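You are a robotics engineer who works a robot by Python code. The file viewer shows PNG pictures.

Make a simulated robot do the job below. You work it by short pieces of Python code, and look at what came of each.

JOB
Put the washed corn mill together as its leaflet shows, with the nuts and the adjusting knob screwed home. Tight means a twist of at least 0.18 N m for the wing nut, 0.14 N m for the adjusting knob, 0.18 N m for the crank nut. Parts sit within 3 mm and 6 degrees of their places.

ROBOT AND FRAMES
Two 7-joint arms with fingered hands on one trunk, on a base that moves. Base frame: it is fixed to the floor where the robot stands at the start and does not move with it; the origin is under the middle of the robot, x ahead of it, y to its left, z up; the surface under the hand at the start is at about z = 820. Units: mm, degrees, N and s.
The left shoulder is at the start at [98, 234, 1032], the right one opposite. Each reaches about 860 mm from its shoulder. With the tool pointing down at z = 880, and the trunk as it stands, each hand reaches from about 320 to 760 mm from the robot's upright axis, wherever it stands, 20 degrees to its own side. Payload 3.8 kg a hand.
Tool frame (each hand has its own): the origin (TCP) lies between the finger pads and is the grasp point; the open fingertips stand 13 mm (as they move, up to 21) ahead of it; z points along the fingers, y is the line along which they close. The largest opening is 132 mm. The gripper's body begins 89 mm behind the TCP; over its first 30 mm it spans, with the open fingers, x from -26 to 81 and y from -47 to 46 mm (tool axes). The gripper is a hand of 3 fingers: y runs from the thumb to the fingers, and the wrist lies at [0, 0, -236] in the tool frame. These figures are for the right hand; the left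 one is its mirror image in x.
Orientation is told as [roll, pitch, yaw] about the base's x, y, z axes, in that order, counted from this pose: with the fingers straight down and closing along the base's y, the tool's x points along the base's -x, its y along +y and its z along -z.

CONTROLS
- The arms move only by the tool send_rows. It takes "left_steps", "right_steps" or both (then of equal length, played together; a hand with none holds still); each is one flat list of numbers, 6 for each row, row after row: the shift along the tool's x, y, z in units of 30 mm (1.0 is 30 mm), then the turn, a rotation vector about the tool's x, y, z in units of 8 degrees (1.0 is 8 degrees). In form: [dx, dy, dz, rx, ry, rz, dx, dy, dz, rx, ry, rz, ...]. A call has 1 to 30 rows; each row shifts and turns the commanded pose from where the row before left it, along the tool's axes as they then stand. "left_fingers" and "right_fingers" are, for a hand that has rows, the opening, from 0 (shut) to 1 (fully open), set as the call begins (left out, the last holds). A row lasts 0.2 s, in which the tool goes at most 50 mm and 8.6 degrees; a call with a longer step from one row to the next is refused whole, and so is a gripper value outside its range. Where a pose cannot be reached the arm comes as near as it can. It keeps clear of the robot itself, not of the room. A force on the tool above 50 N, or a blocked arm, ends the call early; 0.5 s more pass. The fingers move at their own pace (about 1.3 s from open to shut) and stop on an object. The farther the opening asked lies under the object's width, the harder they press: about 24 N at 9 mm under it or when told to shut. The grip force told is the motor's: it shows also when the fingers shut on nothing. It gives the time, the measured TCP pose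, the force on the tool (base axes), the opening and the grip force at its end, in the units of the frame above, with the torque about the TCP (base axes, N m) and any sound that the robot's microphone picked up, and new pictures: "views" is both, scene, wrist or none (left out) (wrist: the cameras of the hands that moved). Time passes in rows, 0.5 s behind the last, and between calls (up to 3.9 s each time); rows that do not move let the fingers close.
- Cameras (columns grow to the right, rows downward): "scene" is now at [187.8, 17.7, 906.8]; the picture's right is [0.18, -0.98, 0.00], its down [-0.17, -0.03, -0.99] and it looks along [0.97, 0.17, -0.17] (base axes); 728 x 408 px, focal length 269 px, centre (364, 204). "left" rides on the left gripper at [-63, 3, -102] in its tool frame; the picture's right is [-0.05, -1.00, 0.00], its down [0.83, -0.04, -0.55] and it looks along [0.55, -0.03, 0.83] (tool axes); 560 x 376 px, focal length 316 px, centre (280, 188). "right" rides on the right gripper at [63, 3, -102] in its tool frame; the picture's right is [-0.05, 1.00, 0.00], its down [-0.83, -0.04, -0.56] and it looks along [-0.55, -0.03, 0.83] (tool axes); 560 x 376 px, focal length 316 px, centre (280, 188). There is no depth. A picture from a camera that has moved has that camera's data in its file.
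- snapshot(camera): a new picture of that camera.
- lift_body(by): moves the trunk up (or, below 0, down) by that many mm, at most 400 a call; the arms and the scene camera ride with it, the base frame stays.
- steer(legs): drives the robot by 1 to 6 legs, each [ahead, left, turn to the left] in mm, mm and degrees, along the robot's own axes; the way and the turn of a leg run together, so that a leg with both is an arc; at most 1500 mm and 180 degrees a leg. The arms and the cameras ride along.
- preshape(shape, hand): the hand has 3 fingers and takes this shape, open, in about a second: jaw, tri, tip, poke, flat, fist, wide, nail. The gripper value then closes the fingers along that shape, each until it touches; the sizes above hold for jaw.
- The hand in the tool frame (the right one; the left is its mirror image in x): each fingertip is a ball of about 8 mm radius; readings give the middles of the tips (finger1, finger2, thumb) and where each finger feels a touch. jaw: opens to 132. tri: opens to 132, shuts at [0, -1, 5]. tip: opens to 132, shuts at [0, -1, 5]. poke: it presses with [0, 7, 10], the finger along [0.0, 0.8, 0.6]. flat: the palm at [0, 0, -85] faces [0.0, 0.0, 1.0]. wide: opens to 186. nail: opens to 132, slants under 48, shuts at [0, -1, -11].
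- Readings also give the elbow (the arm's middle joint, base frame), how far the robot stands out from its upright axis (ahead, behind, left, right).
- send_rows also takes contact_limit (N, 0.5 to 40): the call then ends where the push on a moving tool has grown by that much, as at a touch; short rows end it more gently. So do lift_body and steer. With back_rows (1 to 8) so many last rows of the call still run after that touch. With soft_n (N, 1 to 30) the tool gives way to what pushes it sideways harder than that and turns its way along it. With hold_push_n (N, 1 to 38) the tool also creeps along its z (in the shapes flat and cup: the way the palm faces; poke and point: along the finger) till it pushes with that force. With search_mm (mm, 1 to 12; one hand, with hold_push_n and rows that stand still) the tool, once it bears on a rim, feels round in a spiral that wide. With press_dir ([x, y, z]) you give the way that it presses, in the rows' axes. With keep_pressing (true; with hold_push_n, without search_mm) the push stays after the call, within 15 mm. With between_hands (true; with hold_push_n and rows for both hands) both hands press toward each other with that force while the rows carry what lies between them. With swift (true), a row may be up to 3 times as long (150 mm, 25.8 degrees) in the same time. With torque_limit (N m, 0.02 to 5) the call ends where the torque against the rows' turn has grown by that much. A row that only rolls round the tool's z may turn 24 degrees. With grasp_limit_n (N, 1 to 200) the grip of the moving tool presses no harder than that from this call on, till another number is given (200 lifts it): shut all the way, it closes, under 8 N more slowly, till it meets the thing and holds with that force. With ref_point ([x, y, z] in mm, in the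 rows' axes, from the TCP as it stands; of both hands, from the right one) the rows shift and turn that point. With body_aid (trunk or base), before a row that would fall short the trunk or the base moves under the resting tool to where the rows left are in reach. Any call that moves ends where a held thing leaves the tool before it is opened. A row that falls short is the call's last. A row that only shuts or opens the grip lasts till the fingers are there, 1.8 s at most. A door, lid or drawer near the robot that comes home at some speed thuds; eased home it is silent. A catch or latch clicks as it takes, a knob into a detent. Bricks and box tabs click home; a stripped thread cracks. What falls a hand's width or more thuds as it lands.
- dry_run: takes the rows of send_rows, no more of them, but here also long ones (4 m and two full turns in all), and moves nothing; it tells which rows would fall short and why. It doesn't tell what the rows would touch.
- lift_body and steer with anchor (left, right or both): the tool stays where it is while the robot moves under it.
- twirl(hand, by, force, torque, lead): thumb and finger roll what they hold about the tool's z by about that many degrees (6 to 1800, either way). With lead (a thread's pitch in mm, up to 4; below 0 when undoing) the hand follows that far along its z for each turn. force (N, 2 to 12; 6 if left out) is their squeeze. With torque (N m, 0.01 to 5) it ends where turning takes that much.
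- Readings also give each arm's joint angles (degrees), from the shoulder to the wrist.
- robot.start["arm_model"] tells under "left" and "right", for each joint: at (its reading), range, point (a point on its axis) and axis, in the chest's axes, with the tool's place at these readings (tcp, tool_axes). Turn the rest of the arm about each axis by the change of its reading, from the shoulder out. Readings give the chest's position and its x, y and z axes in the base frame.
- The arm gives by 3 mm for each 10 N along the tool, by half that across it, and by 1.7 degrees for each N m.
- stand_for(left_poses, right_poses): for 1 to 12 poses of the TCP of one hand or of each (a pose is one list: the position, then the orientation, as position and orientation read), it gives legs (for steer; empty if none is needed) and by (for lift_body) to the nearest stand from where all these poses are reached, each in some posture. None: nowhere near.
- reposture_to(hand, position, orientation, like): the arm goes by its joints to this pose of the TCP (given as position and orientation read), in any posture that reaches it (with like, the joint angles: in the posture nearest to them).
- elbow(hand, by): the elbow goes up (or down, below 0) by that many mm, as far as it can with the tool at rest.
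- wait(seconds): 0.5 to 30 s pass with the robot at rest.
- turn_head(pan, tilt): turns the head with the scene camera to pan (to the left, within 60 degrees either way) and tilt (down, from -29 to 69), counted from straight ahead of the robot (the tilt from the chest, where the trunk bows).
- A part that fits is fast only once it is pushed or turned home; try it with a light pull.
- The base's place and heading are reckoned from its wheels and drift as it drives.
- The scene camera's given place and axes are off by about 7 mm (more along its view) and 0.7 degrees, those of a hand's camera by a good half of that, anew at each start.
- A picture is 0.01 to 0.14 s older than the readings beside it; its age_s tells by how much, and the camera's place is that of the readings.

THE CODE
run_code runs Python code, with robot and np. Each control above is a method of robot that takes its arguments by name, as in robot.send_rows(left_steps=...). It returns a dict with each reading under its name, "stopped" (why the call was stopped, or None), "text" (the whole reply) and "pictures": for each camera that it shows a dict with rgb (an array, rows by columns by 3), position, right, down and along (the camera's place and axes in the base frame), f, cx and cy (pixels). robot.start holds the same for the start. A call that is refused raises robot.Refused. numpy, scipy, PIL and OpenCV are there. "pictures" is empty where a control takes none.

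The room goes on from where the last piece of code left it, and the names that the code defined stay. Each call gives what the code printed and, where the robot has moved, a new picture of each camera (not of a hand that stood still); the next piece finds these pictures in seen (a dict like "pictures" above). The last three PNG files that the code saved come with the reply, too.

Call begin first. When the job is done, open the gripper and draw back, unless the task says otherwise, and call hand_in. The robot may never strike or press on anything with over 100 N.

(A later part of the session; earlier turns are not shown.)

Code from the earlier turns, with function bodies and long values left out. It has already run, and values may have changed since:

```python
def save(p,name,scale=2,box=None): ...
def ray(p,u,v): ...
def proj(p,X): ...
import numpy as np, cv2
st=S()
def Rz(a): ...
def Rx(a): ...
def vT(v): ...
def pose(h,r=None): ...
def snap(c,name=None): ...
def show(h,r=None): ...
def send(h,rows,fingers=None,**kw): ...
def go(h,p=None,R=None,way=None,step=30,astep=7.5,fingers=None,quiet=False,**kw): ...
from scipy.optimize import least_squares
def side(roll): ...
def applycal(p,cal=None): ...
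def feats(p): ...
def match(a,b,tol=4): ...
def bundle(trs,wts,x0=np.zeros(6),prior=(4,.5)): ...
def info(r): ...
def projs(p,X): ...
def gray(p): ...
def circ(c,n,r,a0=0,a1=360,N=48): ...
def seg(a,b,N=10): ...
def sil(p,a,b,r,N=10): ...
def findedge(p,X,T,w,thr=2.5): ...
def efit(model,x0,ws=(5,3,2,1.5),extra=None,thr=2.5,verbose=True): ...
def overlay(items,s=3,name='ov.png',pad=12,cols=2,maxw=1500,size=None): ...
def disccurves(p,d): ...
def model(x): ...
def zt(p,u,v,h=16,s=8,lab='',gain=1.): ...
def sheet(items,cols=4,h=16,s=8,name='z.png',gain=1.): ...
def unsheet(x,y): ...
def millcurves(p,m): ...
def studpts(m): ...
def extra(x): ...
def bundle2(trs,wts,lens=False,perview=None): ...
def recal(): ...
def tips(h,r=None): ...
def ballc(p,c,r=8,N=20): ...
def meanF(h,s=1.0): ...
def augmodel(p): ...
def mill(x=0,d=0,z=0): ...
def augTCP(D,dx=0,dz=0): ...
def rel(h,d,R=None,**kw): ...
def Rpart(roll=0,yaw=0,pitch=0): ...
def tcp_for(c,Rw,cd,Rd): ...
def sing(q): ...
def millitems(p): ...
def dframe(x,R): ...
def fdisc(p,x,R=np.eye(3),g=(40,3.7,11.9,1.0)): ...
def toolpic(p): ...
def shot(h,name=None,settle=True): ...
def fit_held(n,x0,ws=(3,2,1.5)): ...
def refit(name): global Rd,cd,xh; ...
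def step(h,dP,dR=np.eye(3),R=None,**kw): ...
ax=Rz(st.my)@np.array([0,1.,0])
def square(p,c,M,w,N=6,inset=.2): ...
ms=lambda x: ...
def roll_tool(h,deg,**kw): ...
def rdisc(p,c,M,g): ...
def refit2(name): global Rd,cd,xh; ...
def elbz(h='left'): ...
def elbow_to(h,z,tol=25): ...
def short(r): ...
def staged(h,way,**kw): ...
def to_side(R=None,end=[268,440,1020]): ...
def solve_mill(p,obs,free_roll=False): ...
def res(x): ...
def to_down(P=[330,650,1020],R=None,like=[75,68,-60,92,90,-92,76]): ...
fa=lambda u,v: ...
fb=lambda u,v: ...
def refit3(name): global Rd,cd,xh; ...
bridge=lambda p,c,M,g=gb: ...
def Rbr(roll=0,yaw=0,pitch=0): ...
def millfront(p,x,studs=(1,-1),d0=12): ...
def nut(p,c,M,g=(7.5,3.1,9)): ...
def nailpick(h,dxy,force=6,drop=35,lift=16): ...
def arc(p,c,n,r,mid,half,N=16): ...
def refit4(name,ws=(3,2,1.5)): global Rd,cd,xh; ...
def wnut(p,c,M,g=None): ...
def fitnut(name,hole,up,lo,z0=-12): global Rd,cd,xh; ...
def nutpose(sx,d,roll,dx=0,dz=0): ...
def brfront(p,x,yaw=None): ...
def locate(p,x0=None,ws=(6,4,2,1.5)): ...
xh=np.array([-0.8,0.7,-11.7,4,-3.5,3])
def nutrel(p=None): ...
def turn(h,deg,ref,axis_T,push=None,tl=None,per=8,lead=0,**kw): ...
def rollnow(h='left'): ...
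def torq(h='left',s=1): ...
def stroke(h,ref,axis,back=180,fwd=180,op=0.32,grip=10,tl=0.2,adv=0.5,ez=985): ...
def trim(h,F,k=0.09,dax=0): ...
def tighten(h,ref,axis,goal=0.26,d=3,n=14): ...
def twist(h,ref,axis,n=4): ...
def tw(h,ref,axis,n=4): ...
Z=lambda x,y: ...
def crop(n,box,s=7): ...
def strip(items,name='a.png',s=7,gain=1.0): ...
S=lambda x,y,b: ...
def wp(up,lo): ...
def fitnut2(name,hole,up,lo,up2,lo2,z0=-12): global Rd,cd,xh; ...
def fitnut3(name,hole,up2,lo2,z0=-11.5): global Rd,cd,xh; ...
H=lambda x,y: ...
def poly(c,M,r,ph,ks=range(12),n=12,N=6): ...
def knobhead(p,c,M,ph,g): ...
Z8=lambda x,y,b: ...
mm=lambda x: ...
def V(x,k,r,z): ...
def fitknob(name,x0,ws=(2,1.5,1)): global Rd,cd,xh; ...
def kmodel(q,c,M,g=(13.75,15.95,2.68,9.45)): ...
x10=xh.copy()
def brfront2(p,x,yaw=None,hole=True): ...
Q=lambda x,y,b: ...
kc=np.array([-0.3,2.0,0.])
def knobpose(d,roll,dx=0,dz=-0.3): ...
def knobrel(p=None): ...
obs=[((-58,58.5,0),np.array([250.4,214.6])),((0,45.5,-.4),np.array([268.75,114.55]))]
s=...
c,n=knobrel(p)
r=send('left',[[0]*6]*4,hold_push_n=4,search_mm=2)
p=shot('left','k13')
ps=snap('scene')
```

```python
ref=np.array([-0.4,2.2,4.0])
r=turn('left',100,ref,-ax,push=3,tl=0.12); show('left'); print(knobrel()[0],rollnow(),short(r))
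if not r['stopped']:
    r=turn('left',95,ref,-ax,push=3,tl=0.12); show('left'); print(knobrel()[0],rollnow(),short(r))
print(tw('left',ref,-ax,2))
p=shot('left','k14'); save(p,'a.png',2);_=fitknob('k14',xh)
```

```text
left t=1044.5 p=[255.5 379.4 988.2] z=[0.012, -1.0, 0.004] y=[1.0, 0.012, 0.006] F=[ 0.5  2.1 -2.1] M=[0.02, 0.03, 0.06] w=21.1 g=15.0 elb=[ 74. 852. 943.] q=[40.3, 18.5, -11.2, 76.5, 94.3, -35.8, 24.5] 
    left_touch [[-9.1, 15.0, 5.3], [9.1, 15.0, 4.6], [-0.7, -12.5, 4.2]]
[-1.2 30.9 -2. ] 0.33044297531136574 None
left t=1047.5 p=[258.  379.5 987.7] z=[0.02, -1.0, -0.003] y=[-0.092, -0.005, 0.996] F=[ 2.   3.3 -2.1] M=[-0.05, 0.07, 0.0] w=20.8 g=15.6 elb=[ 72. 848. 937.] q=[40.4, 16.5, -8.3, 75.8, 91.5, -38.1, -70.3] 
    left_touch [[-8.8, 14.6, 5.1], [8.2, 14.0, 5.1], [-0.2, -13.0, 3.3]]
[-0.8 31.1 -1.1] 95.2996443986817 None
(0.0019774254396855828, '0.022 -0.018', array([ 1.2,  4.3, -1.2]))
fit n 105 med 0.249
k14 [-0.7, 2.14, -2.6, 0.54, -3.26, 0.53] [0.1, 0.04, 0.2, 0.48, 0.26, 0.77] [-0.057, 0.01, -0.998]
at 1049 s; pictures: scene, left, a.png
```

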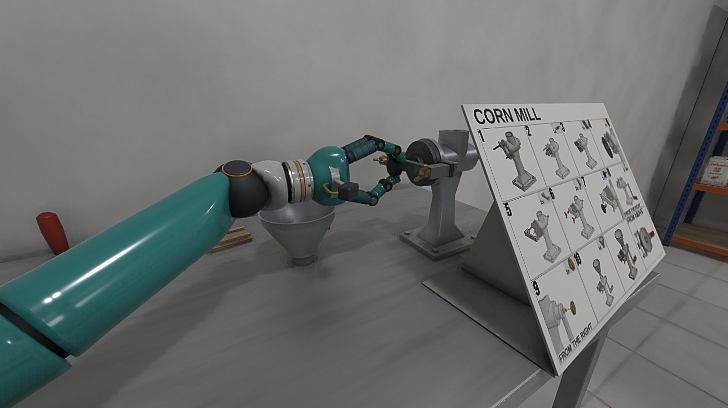

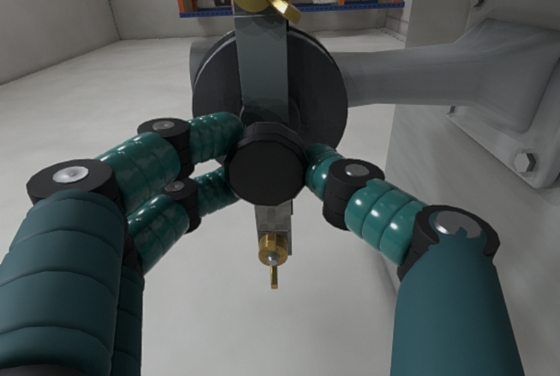

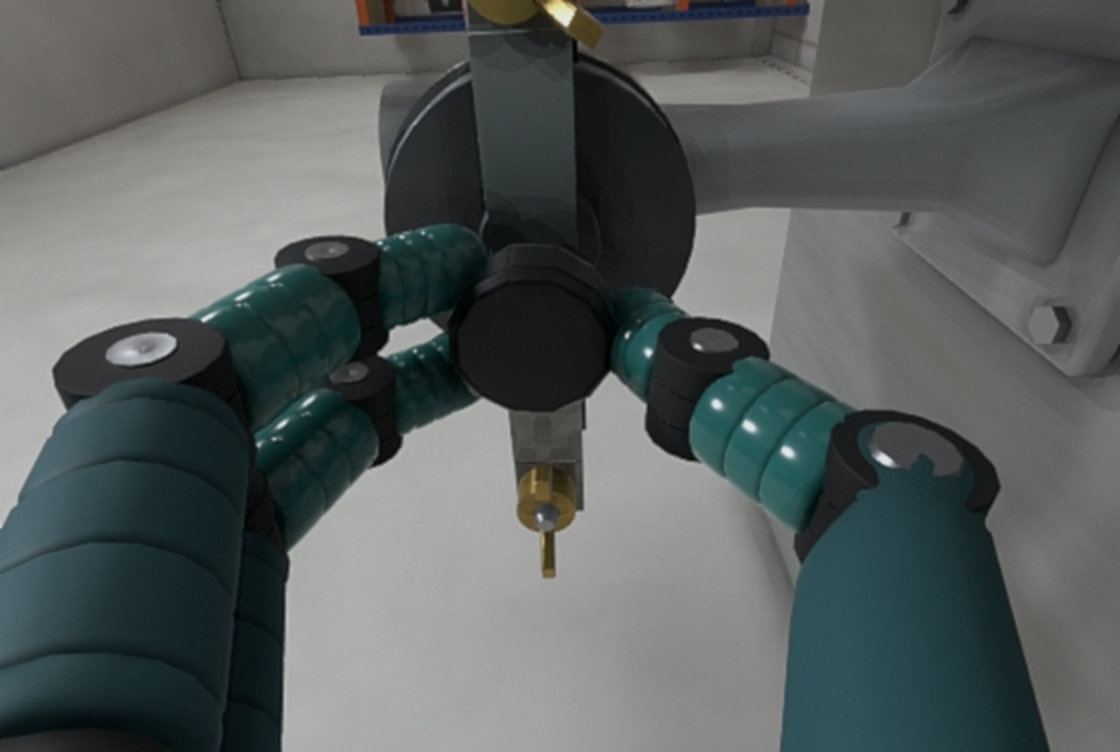

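```python
for d in (2.0,1.5,1.2):
    r=step('left',d*ax,step=1,quiet=True); t=tw('left',ref,-ax,1); print(t,knobrel()[0])
    if t[2][1]<-3: break
p=shot('left','k15');_=fitknob('k15',xh)
```

```text
(0.0062168281357878104, '0.006', array([ 1.7, -1.1, -0.3])) [-1.1 31.3 -1. ]
(0.00559184321283931, '0.006', array([ 3.4, -2.7, -1.2])) [ 0.1 30.8 -2.9]
(0.00256614786807527, '0.003', array([ 3.4, -6.1, -1.9])) [ 0.  31.1 -2.8]
fit n 116 med 0.266
k15 [-0.38, 1.88, -2.2, 0.69, 0.57, 1.59] [0.1, 0.03, 0.21, 0.36, 0.34, 0.79] [0.01, 0.012, -1.0]
at 1053 s; pictures: scene
```

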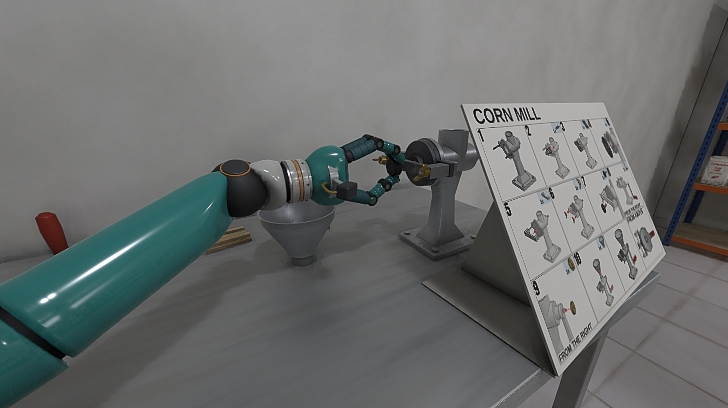

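```python
r=step('left',-1.6*ax+[0.3,0,-0.15],step=1,quiet=True)
r=turn('left',-5,ref,-ax)
for i in range(3):
    r=stroke('left',ref,-ax,adv=0.2,tl=0.12,ez=None,grip=15,op=0.275)
    if r['stopped'] or short(r): break
    F=vT(st.last['left_force']); trim('left',F)
p=shot('left','k16'); save(p,'a.png',2);_=fitknob('k16',xh); print(knobrel()[0])
```

```text
w=23.7 roll=90 P=[259.5 378.6 987.9] F0=[ 0.8 -1.3  0.7] F=[-0.7 -2.5 -1.2] M=-0.019 elb=936 stop=None
w=23.7 roll=90 P=[259.  379.2 987.1] F0=[ 1.  -1.8 -0.1] F=[-1.8 -3.1  0.6] M=0.003 elb=939 stop=None
w=23.9 roll=90 P=[258.9 380.1 987.2] F0=[-0.1 -0.2  0. ] F=[ 2.6 -0.6 -0.2] M=-0.040 elb=938 stop=None
fit n 96 med 0.186
k16 [-0.4, 1.53, -0.43, -1.73, 0.83, 3.43] [0.12, 0.03, 0.23, 0.41, 0.28, 0.77] [0.014, -0.031, -0.999]
[ 0.8 31.6 -2.1]
at 1096 s; pictures: scene, left, a.png
```

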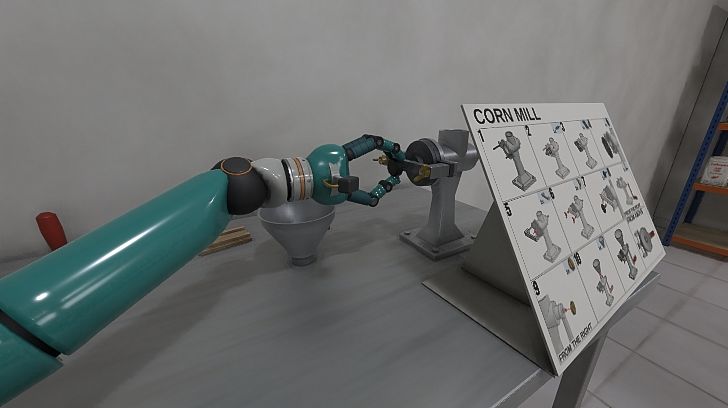

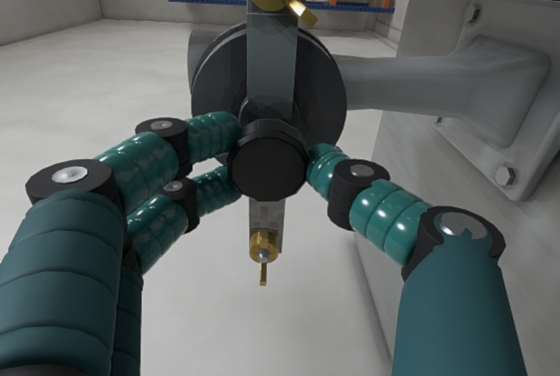

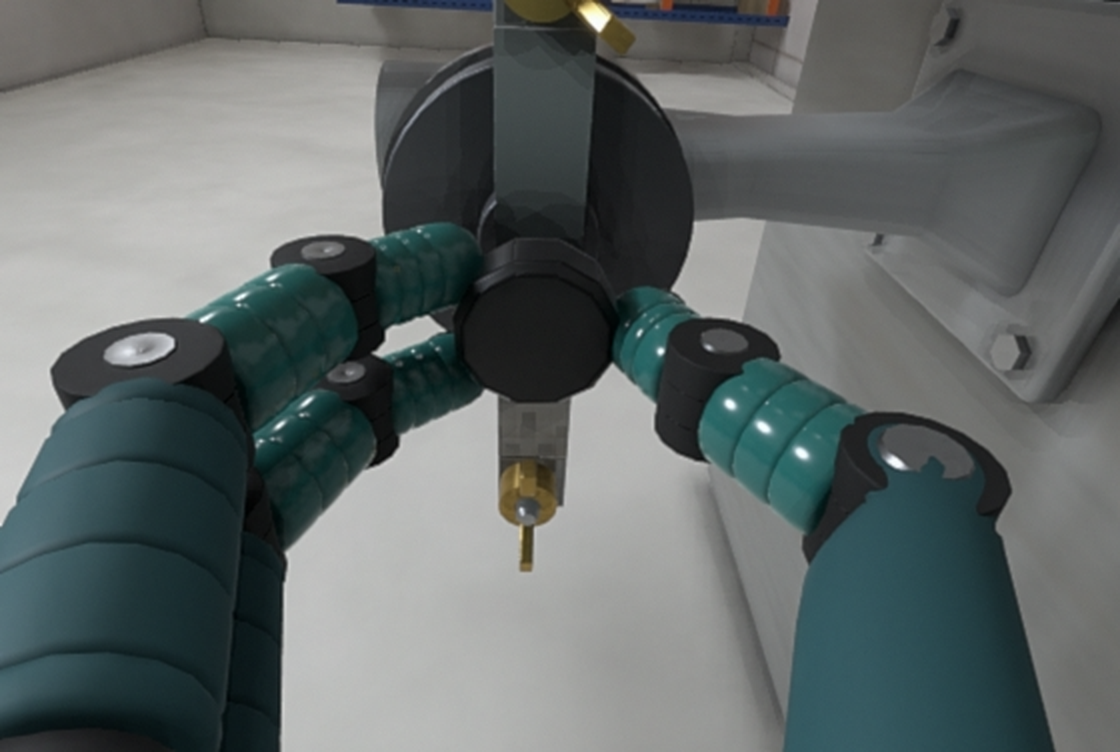

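```python
for i in range(6):
    r=stroke('left',ref,-ax,adv=0.7,tl=0.12,ez=None,grip=15,op=0.275)
    if r['stopped'] or short(r): break
    F=vT(st.last['left_force']); trim('left',F)
p=shot('left','k17'); save(p,'a.png',2);print(knobrel()[0])
try: _=fitknob('k17',xh)
except Exception as e: print(e)
ps=snap('scene'); save(ps,'c.png',8,box=(330,120,460,210))
```

```text
w=23.9 roll=90 P=[258.5 379.1 987.8] F0=[-0.1 -0.7 -0.7] F=[ 1.3 -3.7  1. ] M=-0.025 elb=937 stop=None
w=22.9 roll=90 P=[259.4 378.4 987. ] F0=[ 0.1 -1.6  0.6] F=[-1.1 -1.7 -1.4] M=-0.009 elb=938 stop=None
w=24.0 roll=90 P=[258.5 378.8 986.7] F0=[ 0.6 -1.3  0. ] F=[-0.8 -2.7  1. ] M=0.013 elb=936 stop=None
w=23.8 roll=71 P=[257.1 379.7 987.2] F0=[-0.  -0.8  0.3] F=[-0.8 -0.1  0.6] M=0.025 elb=937 stop=stopped in row 22 (left hand): the torque grew by the amount asked; the commanded pose is now the measured one
  > left joints allow a turn about the tool's z of: [130.0, -220.0]
  > stopped in row 22 (left hand): the torque grew by the amount asked; the commanded pose is now the measured one
[ 0.2 31.3 -1.8]
fit n 116 med 0.18
k17 [-0.5, 1.87, 0.81, -1.05, 2.99, 1.8] [0.09, 0.03, 0.18, 0.31, 0.21, 0.72] [0.052, -0.019, -0.998]
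at 1150 s; pictures: scene, left, a.png, c.png
```

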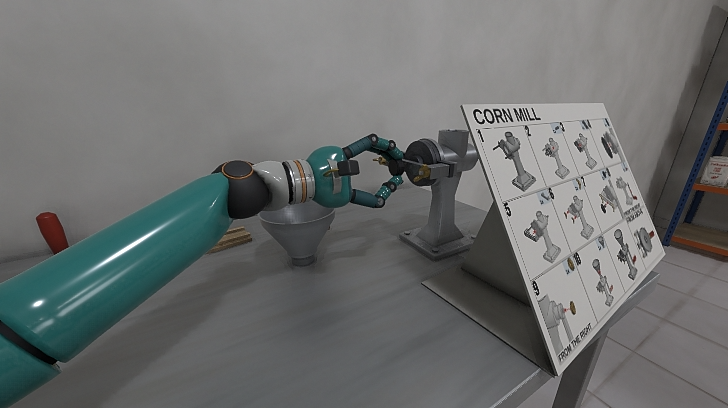

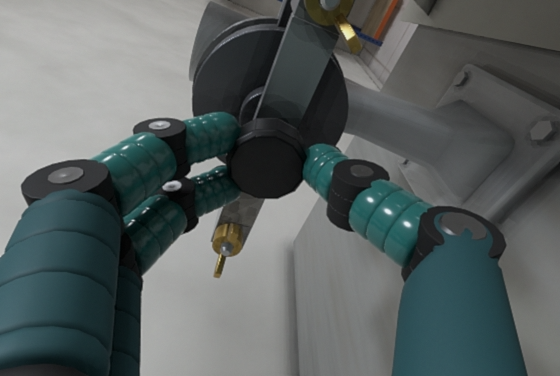

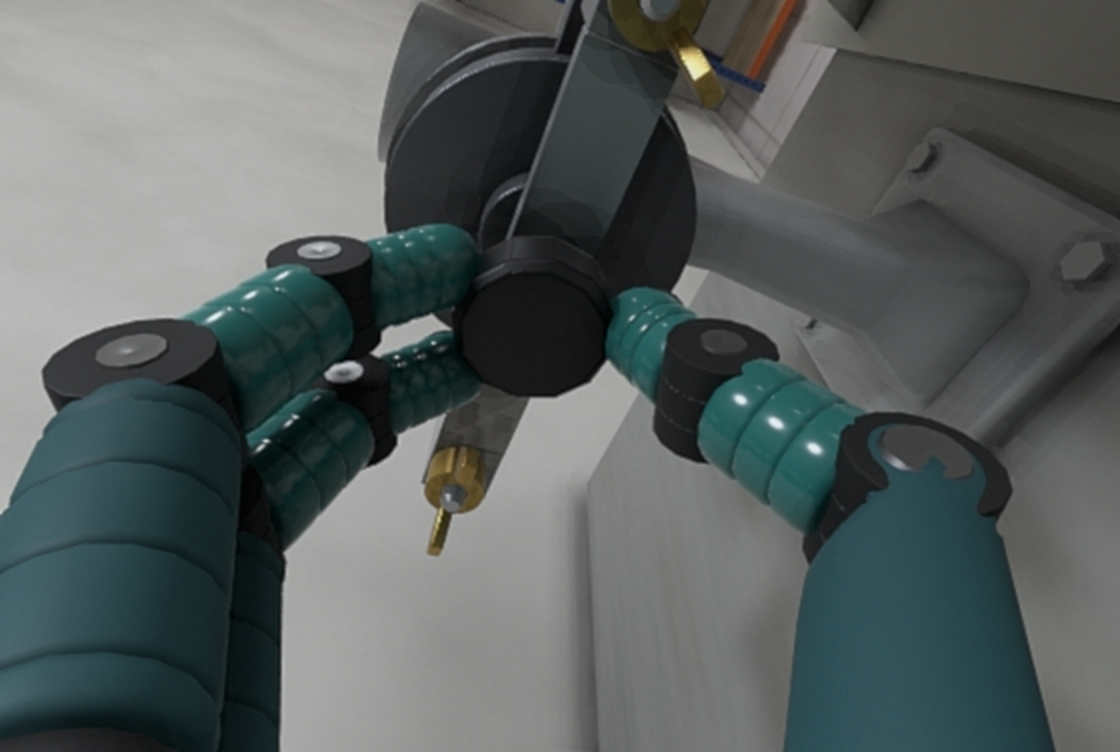

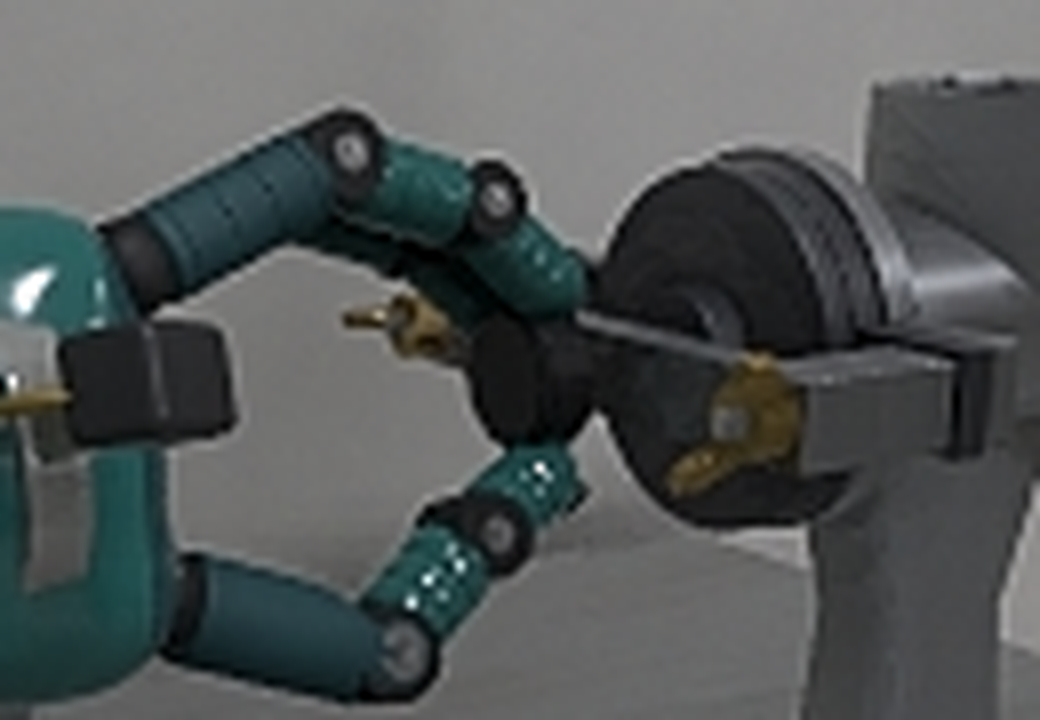

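```python
r=send('left',[[0]*6],fingers=0.275)
r=turn('left',-165,ref,-ax)
r=step('left',-2.5*ax,step=1,quiet=True)
r=send('left',[[0]*6]*3,fingers=0,grasp_limit_n=22); print(r['left_fingertips'], r.get('left_touch'))
print(tw('left',ref,-ax,2))
for i in range(12):
    r=turn('left',15,ref,-ax,lead=1.25); M=vT(r['left_ft_torque']); t=tw('left',ref,-ax,1); print(round(rollnow(),1),f'{M@ax:.3f}',t,[l for l in r['text'].split('\n') if 'ound' in l])
    if t[0]>0.13: break
p=shot('left','k18'); save(p,'a.png',2)
```

```text
[[-11.5, 20.9, 4.6], [12.2, 19.6, 4.8], [-0.1, -19.8, 4.0]] [[-8.4, 16.3, 5.3], [8.4, 15.9, 5.0], [-0.9, -14.6, 3.7]]
(-0.05368579758641259, '-0.048 -0.060', array([-1.5, -1.7, -0.2]))
-78.8 0.266 (0.21500932363602415, '0.215', array([-1.9, -1.3,  0.5])) []
at 1161 s; pictures: scene, left, a.png
```

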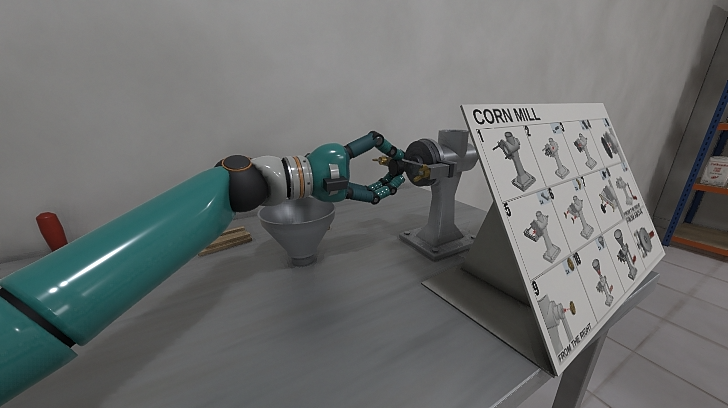

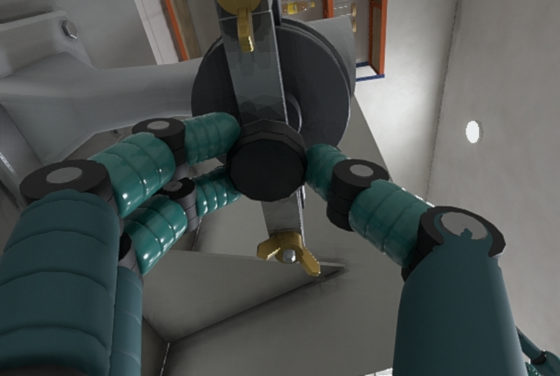

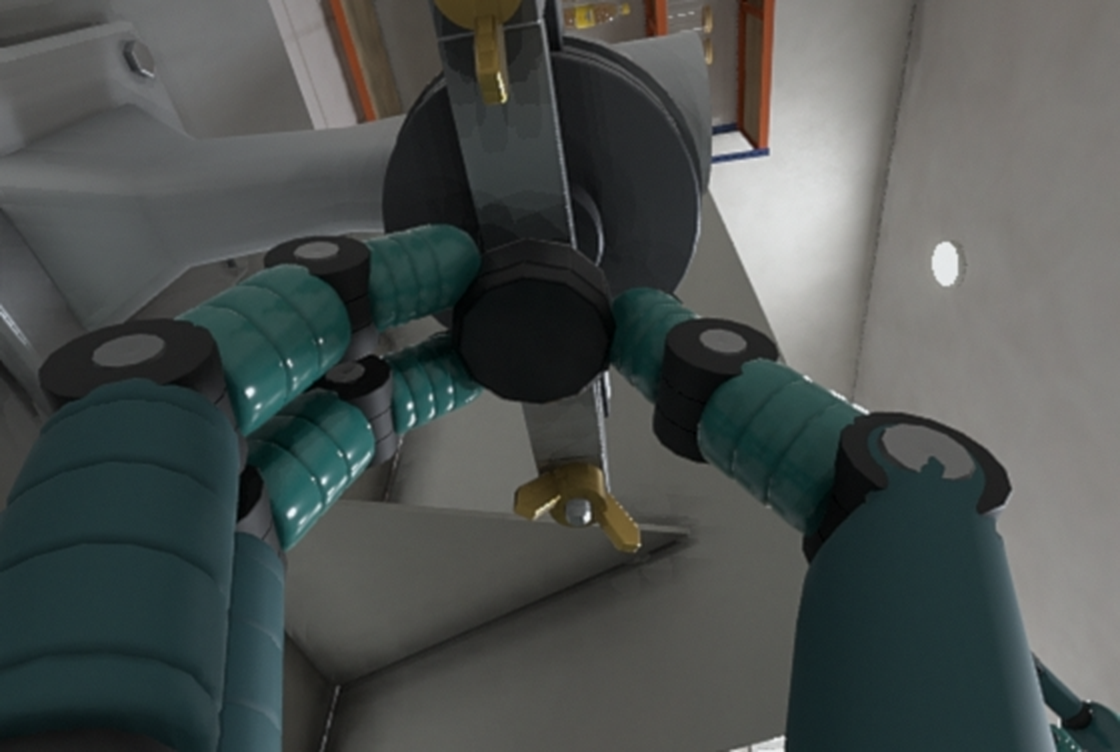

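```python
print(tw('left',ref,-ax,4))
_=fitknob('k18',[-0.4,2,0,0,0,5],ws=(3,2,1.5,1))
for i in range(2):
    r=turn('left',3,ref,-ax); M=vT(r['left_ft_torque']); t=tw('left',ref,-ax,3); print(round(rollnow(),1),f'{M@ax:.3f}',t,[l for l in r['text'].split('\n') if 'ound' in l])
    if t[0]>0.24: break
p=shot('left','k19'); _=fitknob('k19',xh)
strip([('k17',(215,110,325,220)),('k18',(215,110,325,220)),('k19',(215,110,325,220))],'b.png',gain=2.5,s=4)
```

```text
(0.2448792497095092, '0.242 0.225 0.267 0.246', array([-2. , -1.6,  0.1]))
fit n 106 med 0.166
k18 [-0.67, 1.78, -0.7, -0.61, 0.84, -6.38] [0.08, 0.03, 0.17, 0.35, 0.23, 0.71] [0.015, -0.01, -1.0]
-76.0 0.313 (0.3252750948851937, '0.358 0.302 0.316', array([-2. , -2.2,  0.1])) []
fit n 119 med 0.273
k19 [0.63, 1.92, 1.12, -1.75, -0.73, -6.56] [0.13, 0.03, 0.22, 0.39, 0.29, 0.76] [-0.011, -0.031, -0.999]
at 1166 s; pictures: scene, b.png
```

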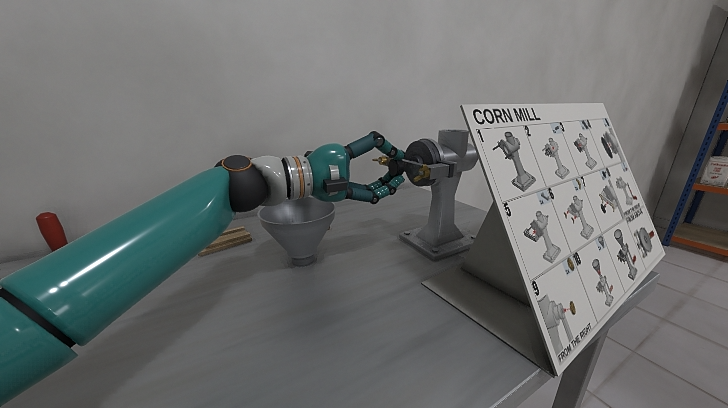

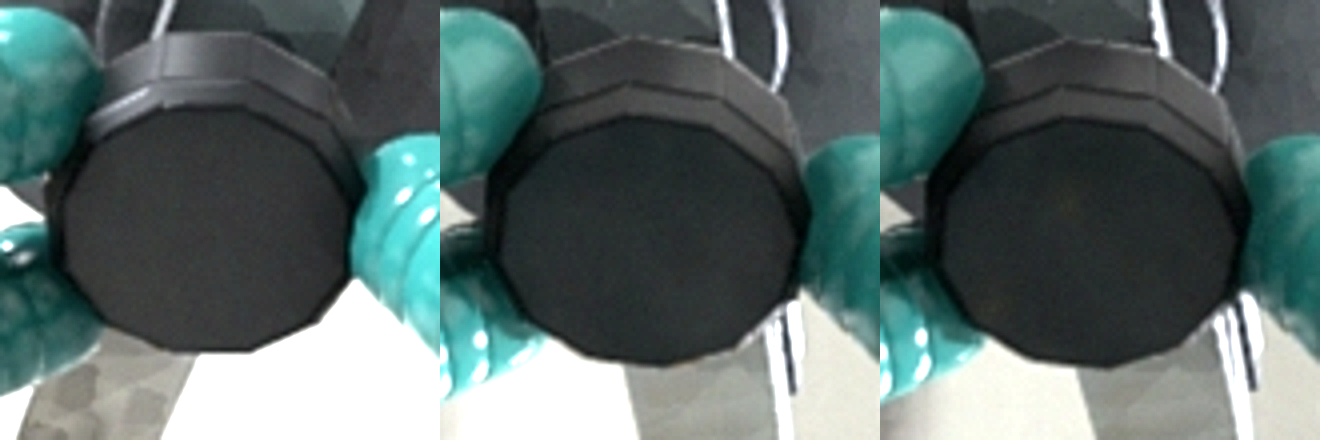

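```python
r=turn('left',-8,ref,-ax)
r=send('left',[[0]*6],fingers=0.275)
r=step('left',35*ax,step=10,quiet=True)
r=go('left',mill(0,115,20),Rz(st.my)@side(0),step=15,fingers=0.8)
p=shot('left','k20'); save(p,'a.png',2)
r=go('left',mill(0,75,75),Rx(35)@Rz(st.my)@side(0),step=15); info(r)
p=shot('left','k21'); save(p,'b.png',2)
```

```text
left t=1171.5 p=[ 257.7  426.  1010.4] z=[0.017, -1.0, 0.0] y=[1.0, 0.017, -0.002] F=[-1.  -1.   0.6] M=[-0.01, -0.02, -0.02] w=104.8 g=0.0 elb=[ 71. 888. 928.] q=[35.1, 21.4, -6.4, 87.1, 88.6, -40.2, 33.6] 
left t=1173.5 p=[ 257.9  385.5 1067.5] z=[0.018, -0.815, -0.579] y=[1.0, 0.017, 0.008] F=[-0.1 -0.6 -0.2] M=[0.0, 0.01, -0.04] w=104.8 g=0.0 elb=[ 165.  828. 1064.] q=[63.2, 31.7, -21.0, 82.7, 64.4, -68.3, 76.9] 
  > left joints allow a turn about the tool's z of: [250.0, -150.0]
at 1174 s; pictures: scene, left, a.png, b.png
```

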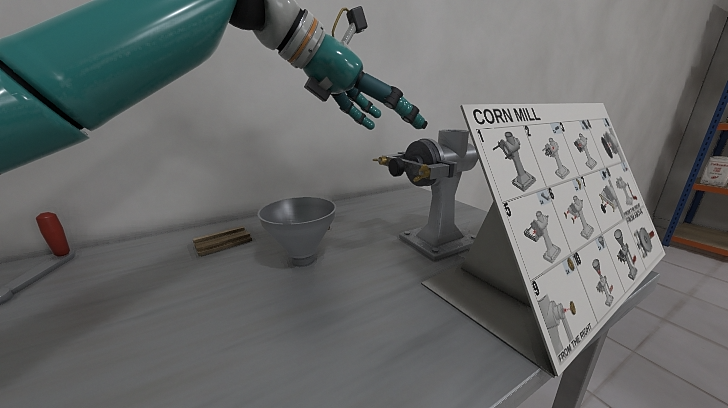

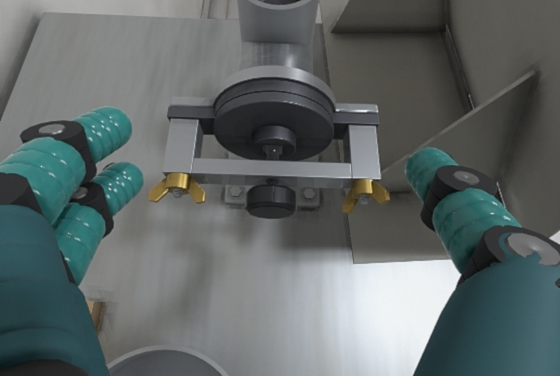

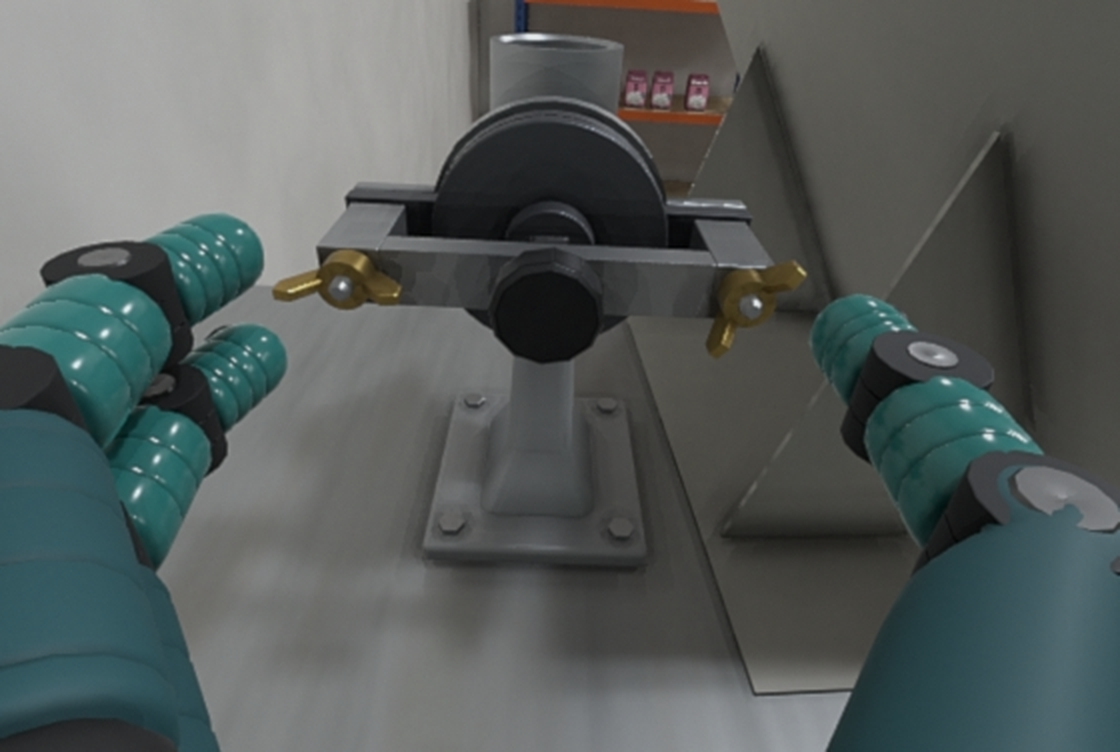

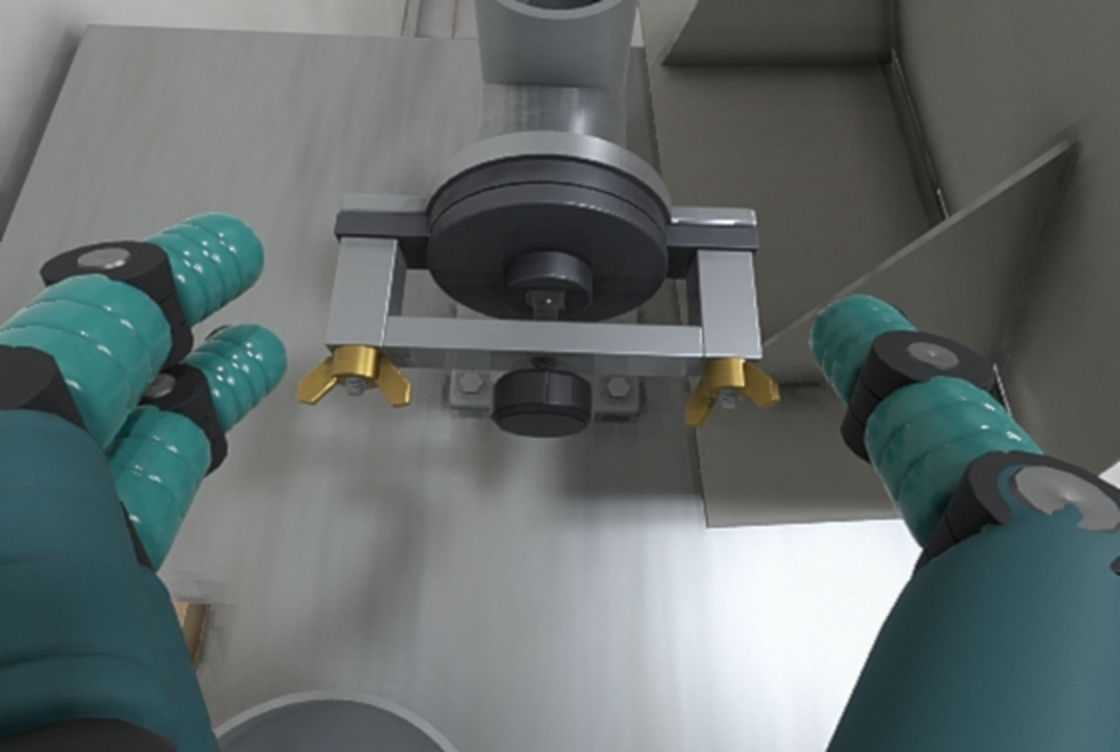

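```python
R=Rx(56)@Rz(st.my)@side(0)
r=go('left',mill(0,50,78),R,step=12); info(r)
p=shot('left','k22'); save(p,'a.png',2)
u=proj(p,mill(0,30,0)); print(u,p['position']-st.O)
strip([('k22',(int(u[0])-45,int(u[1])-55,int(u[0])+45,int(u[1])+65))],'b.png',gain=2.2,s=8)
for d in (0,6,13,23,26,29,36,45.5): print(d,(proj(p,mill(0,d,0))-[int(u[0])-45,int(u[1])-55]+.5)*8)
```

```text
left t=1175.0 p=[ 257.4  361.  1066.5] z=[0.022, -0.561, -0.828] y=[1.0, 0.01, 0.02] F=[-0.3 -1.2  0. ] M=[0.02, 0.01, 0.01] w=104.8 g=0.0 elb=[ 156.  747. 1144.] q=[81.7, 25.9, -29.8, 60.2, 63.7, -83.2, 75.7] 
  > left joints allow a turn about the tool's z of: [250.0, -100.0]
[274.9 144.2] [ -3.9  58.3 194.9]
0 [384.3  57.5]
6 [381.7 135. ]
13 [378.8 225.6]
23 [374.5 355. ]
26 [373.3 393.8]
29 [372.  432.7]
36 [369.  523.4]
45.5 [365.  646.5]
at 1175 s; pictures: scene, left, a.png, b.png
```

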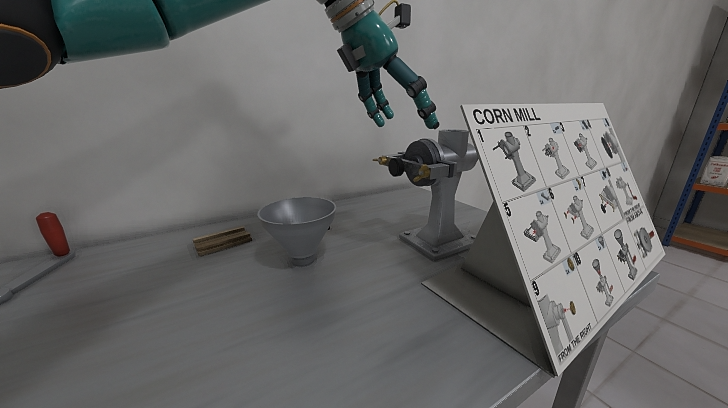

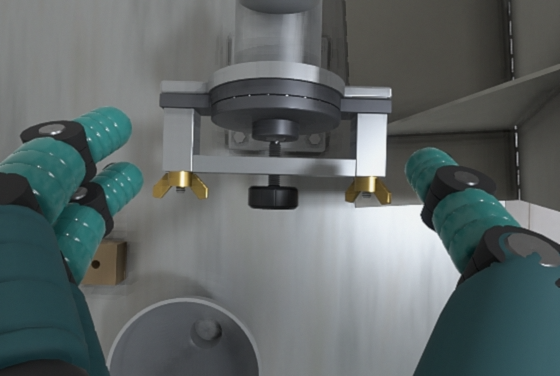

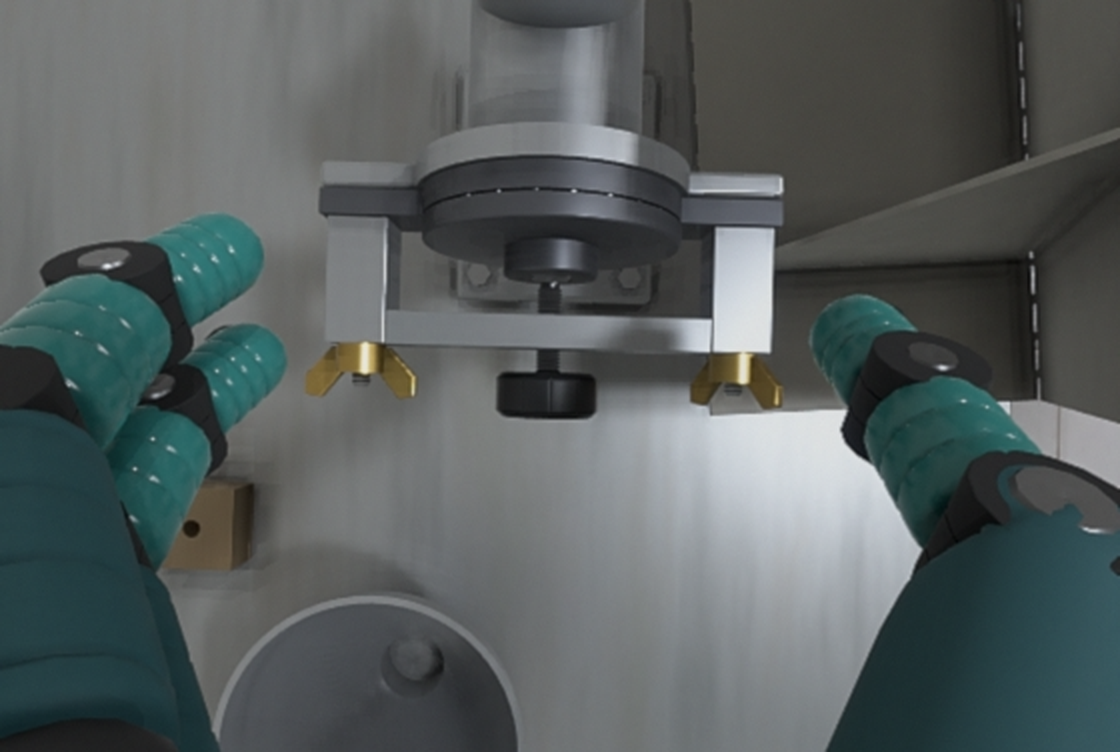

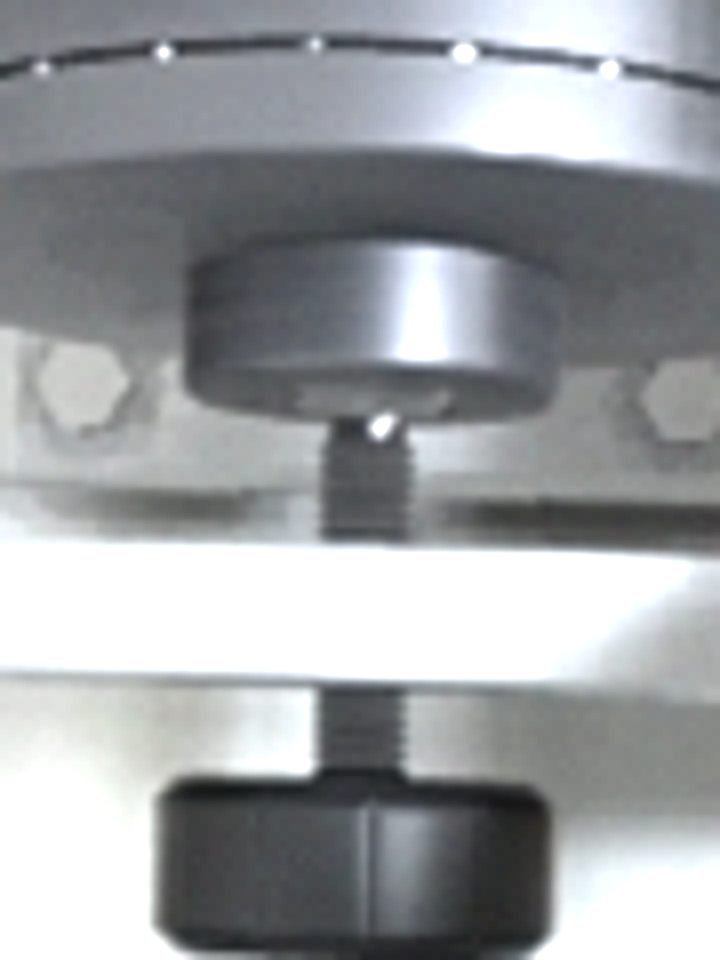

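```python
r=go('left',way=[(mill(0,90,70),Rx(30)@Rz(st.my)@side(0)),(mill(0,120,20),Rz(st.my)@side(0))],step=15,quiet=True); info(r)
elbow_to('left',945)
r=go('left',*knobpose(100,0),step=10,fingers=0.275)
p=shot('left','k23'); save(p,'a.png',2)
x=efit(lambda x:brfront2(p,x,hole=False),st.O,ws=(3,2.5,1.5,1));print(x,efit.sd)
q=toolpic(p);P,R=p['tool'];c=R.T@(x+Rz(st.my)@[0,67,-.4]-P);print(c)
it=fitknob('k23',[*c,0,0,0],ws=(4,3,2,1.5,1)); overlay(it,s=8,name='b.png')
```

```text
> left joints allow a turn about the tool's z of: [200.0, -140.0]
left t=1178.7 p=[254.2 410.6 989.1] z=[0.019, -1.0, -0.001] y=[1.0, 0.019, -0.003] F=[ 0.5 -0.7 -0.3] M=[-0.0, 0.02, 0.01] w=56.2 g=0.0 elb=[ 68. 877. 927.] q=[35.5, 19.7, -8.3, 82.9, 91.2, -38.3, 28.5] 
fit n 64 med 0.138
[260.6 307.7 991. ] [0.1 0.2 0.1]
[-1.6  4.2 37.1]
fit n 104 med 0.305
k23 [-3.03, 3.92, 31.4, 0.39, -13.36, 5.64] [0.11, 0.05, 0.29, 0.43, 0.41, 0.91] [-0.23, 0.018, -0.973]
at 1179 s; pictures: scene, left, a.png, b.png
```

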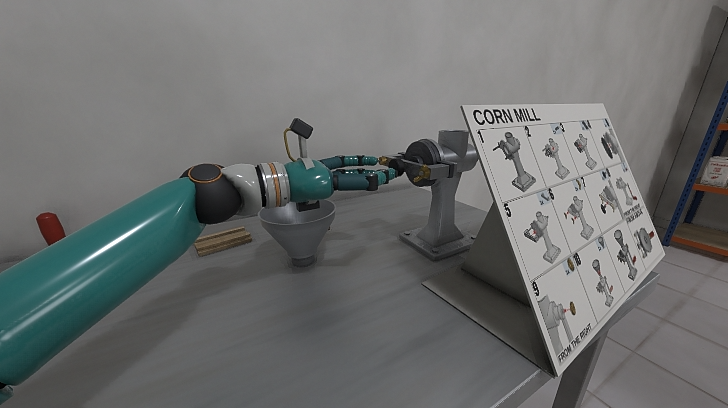

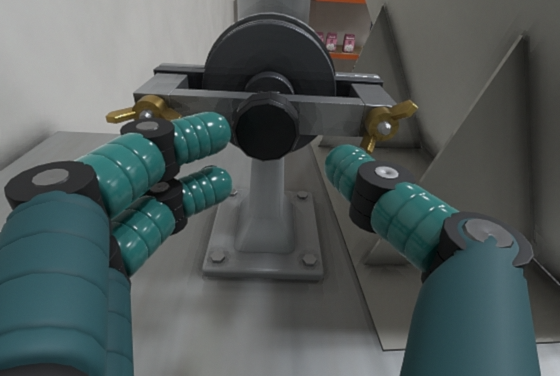

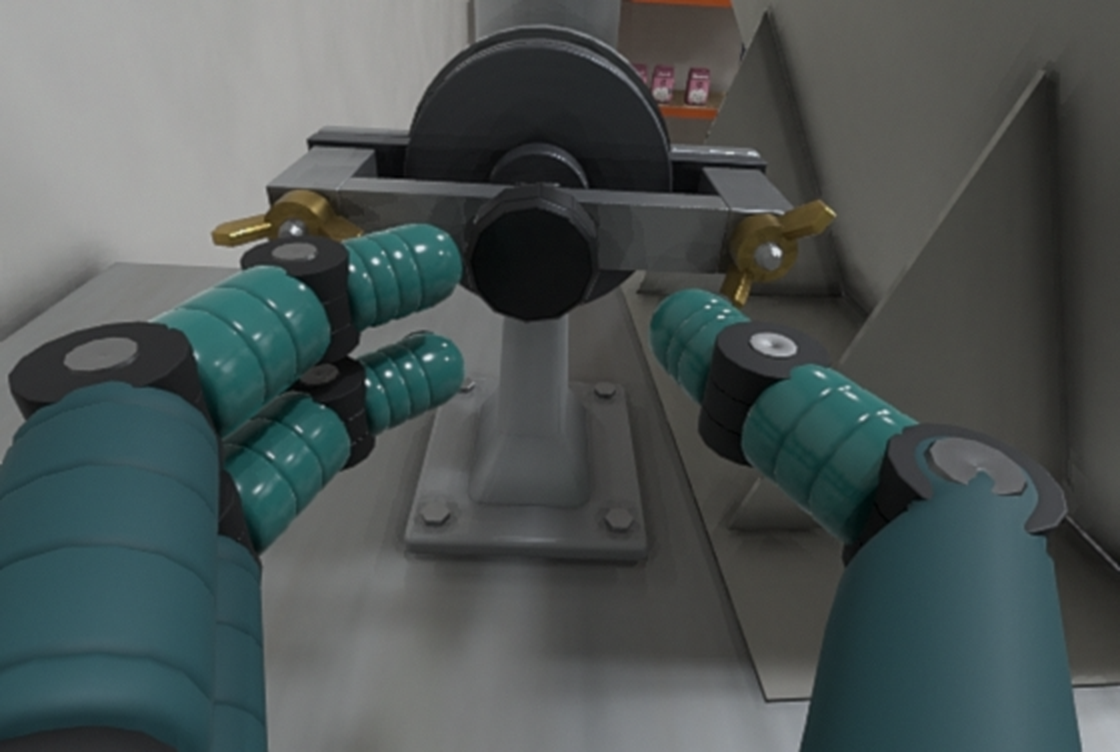

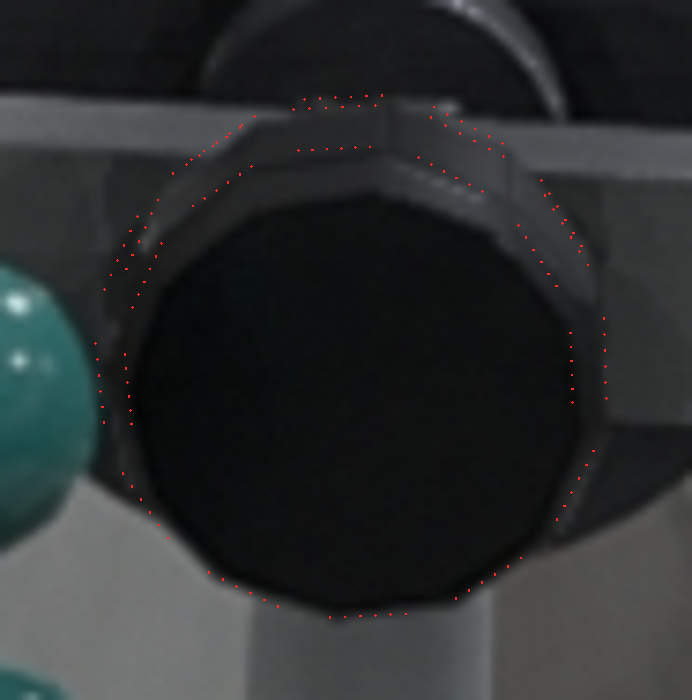

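```python
p=st.pics['k23'];q=toolpic(p)
o_,d_=ray(q,266.0,130.6);c=o_+d_*(31.5-o_[2])/d_[2];print(c)
P,R=p['tool']
r=step('left',R@np.array([c[0]+0.4,c[1]-1.9,20]),step=6,quiet=True)
r=turn('left',-9.5,[-0.4,1.9,0],-ax)
r=step('left',-13.5*ax,step=3,contact_limit=3)
p=shot('left','k24');it=fitknob('k24',[-0.4,1.9,0,0,0,0],ws=(3,2,1.5,1)); overlay(it,s=6,name='b.png')
```

```text
[-1.7  3.5 31.5]
left t=1182.8 p=[257.4 378.7 991. ] z=[0.021, -1.0, -0.001] y=[0.986, 0.021, -0.165] F=[ 0.3 -0.1  0.4] M=[-0.02, 0.01, -0.02] w=35.6 g=0.0 elb=[ 73. 850. 936.] q=[40.1, 17.0, -9.0, 76.7, 91.0, -37.3, 35.8] 
fit n 132 med 0.248
k24 [1.34, 1.55, 1.19, -2.88, -1.52, 1.04] [0.11, 0.03, 0.21, 0.32, 0.31, 0.77] [-0.027, -0.05, -0.998]
at 1183 s; pictures: scene, left, b.png
```

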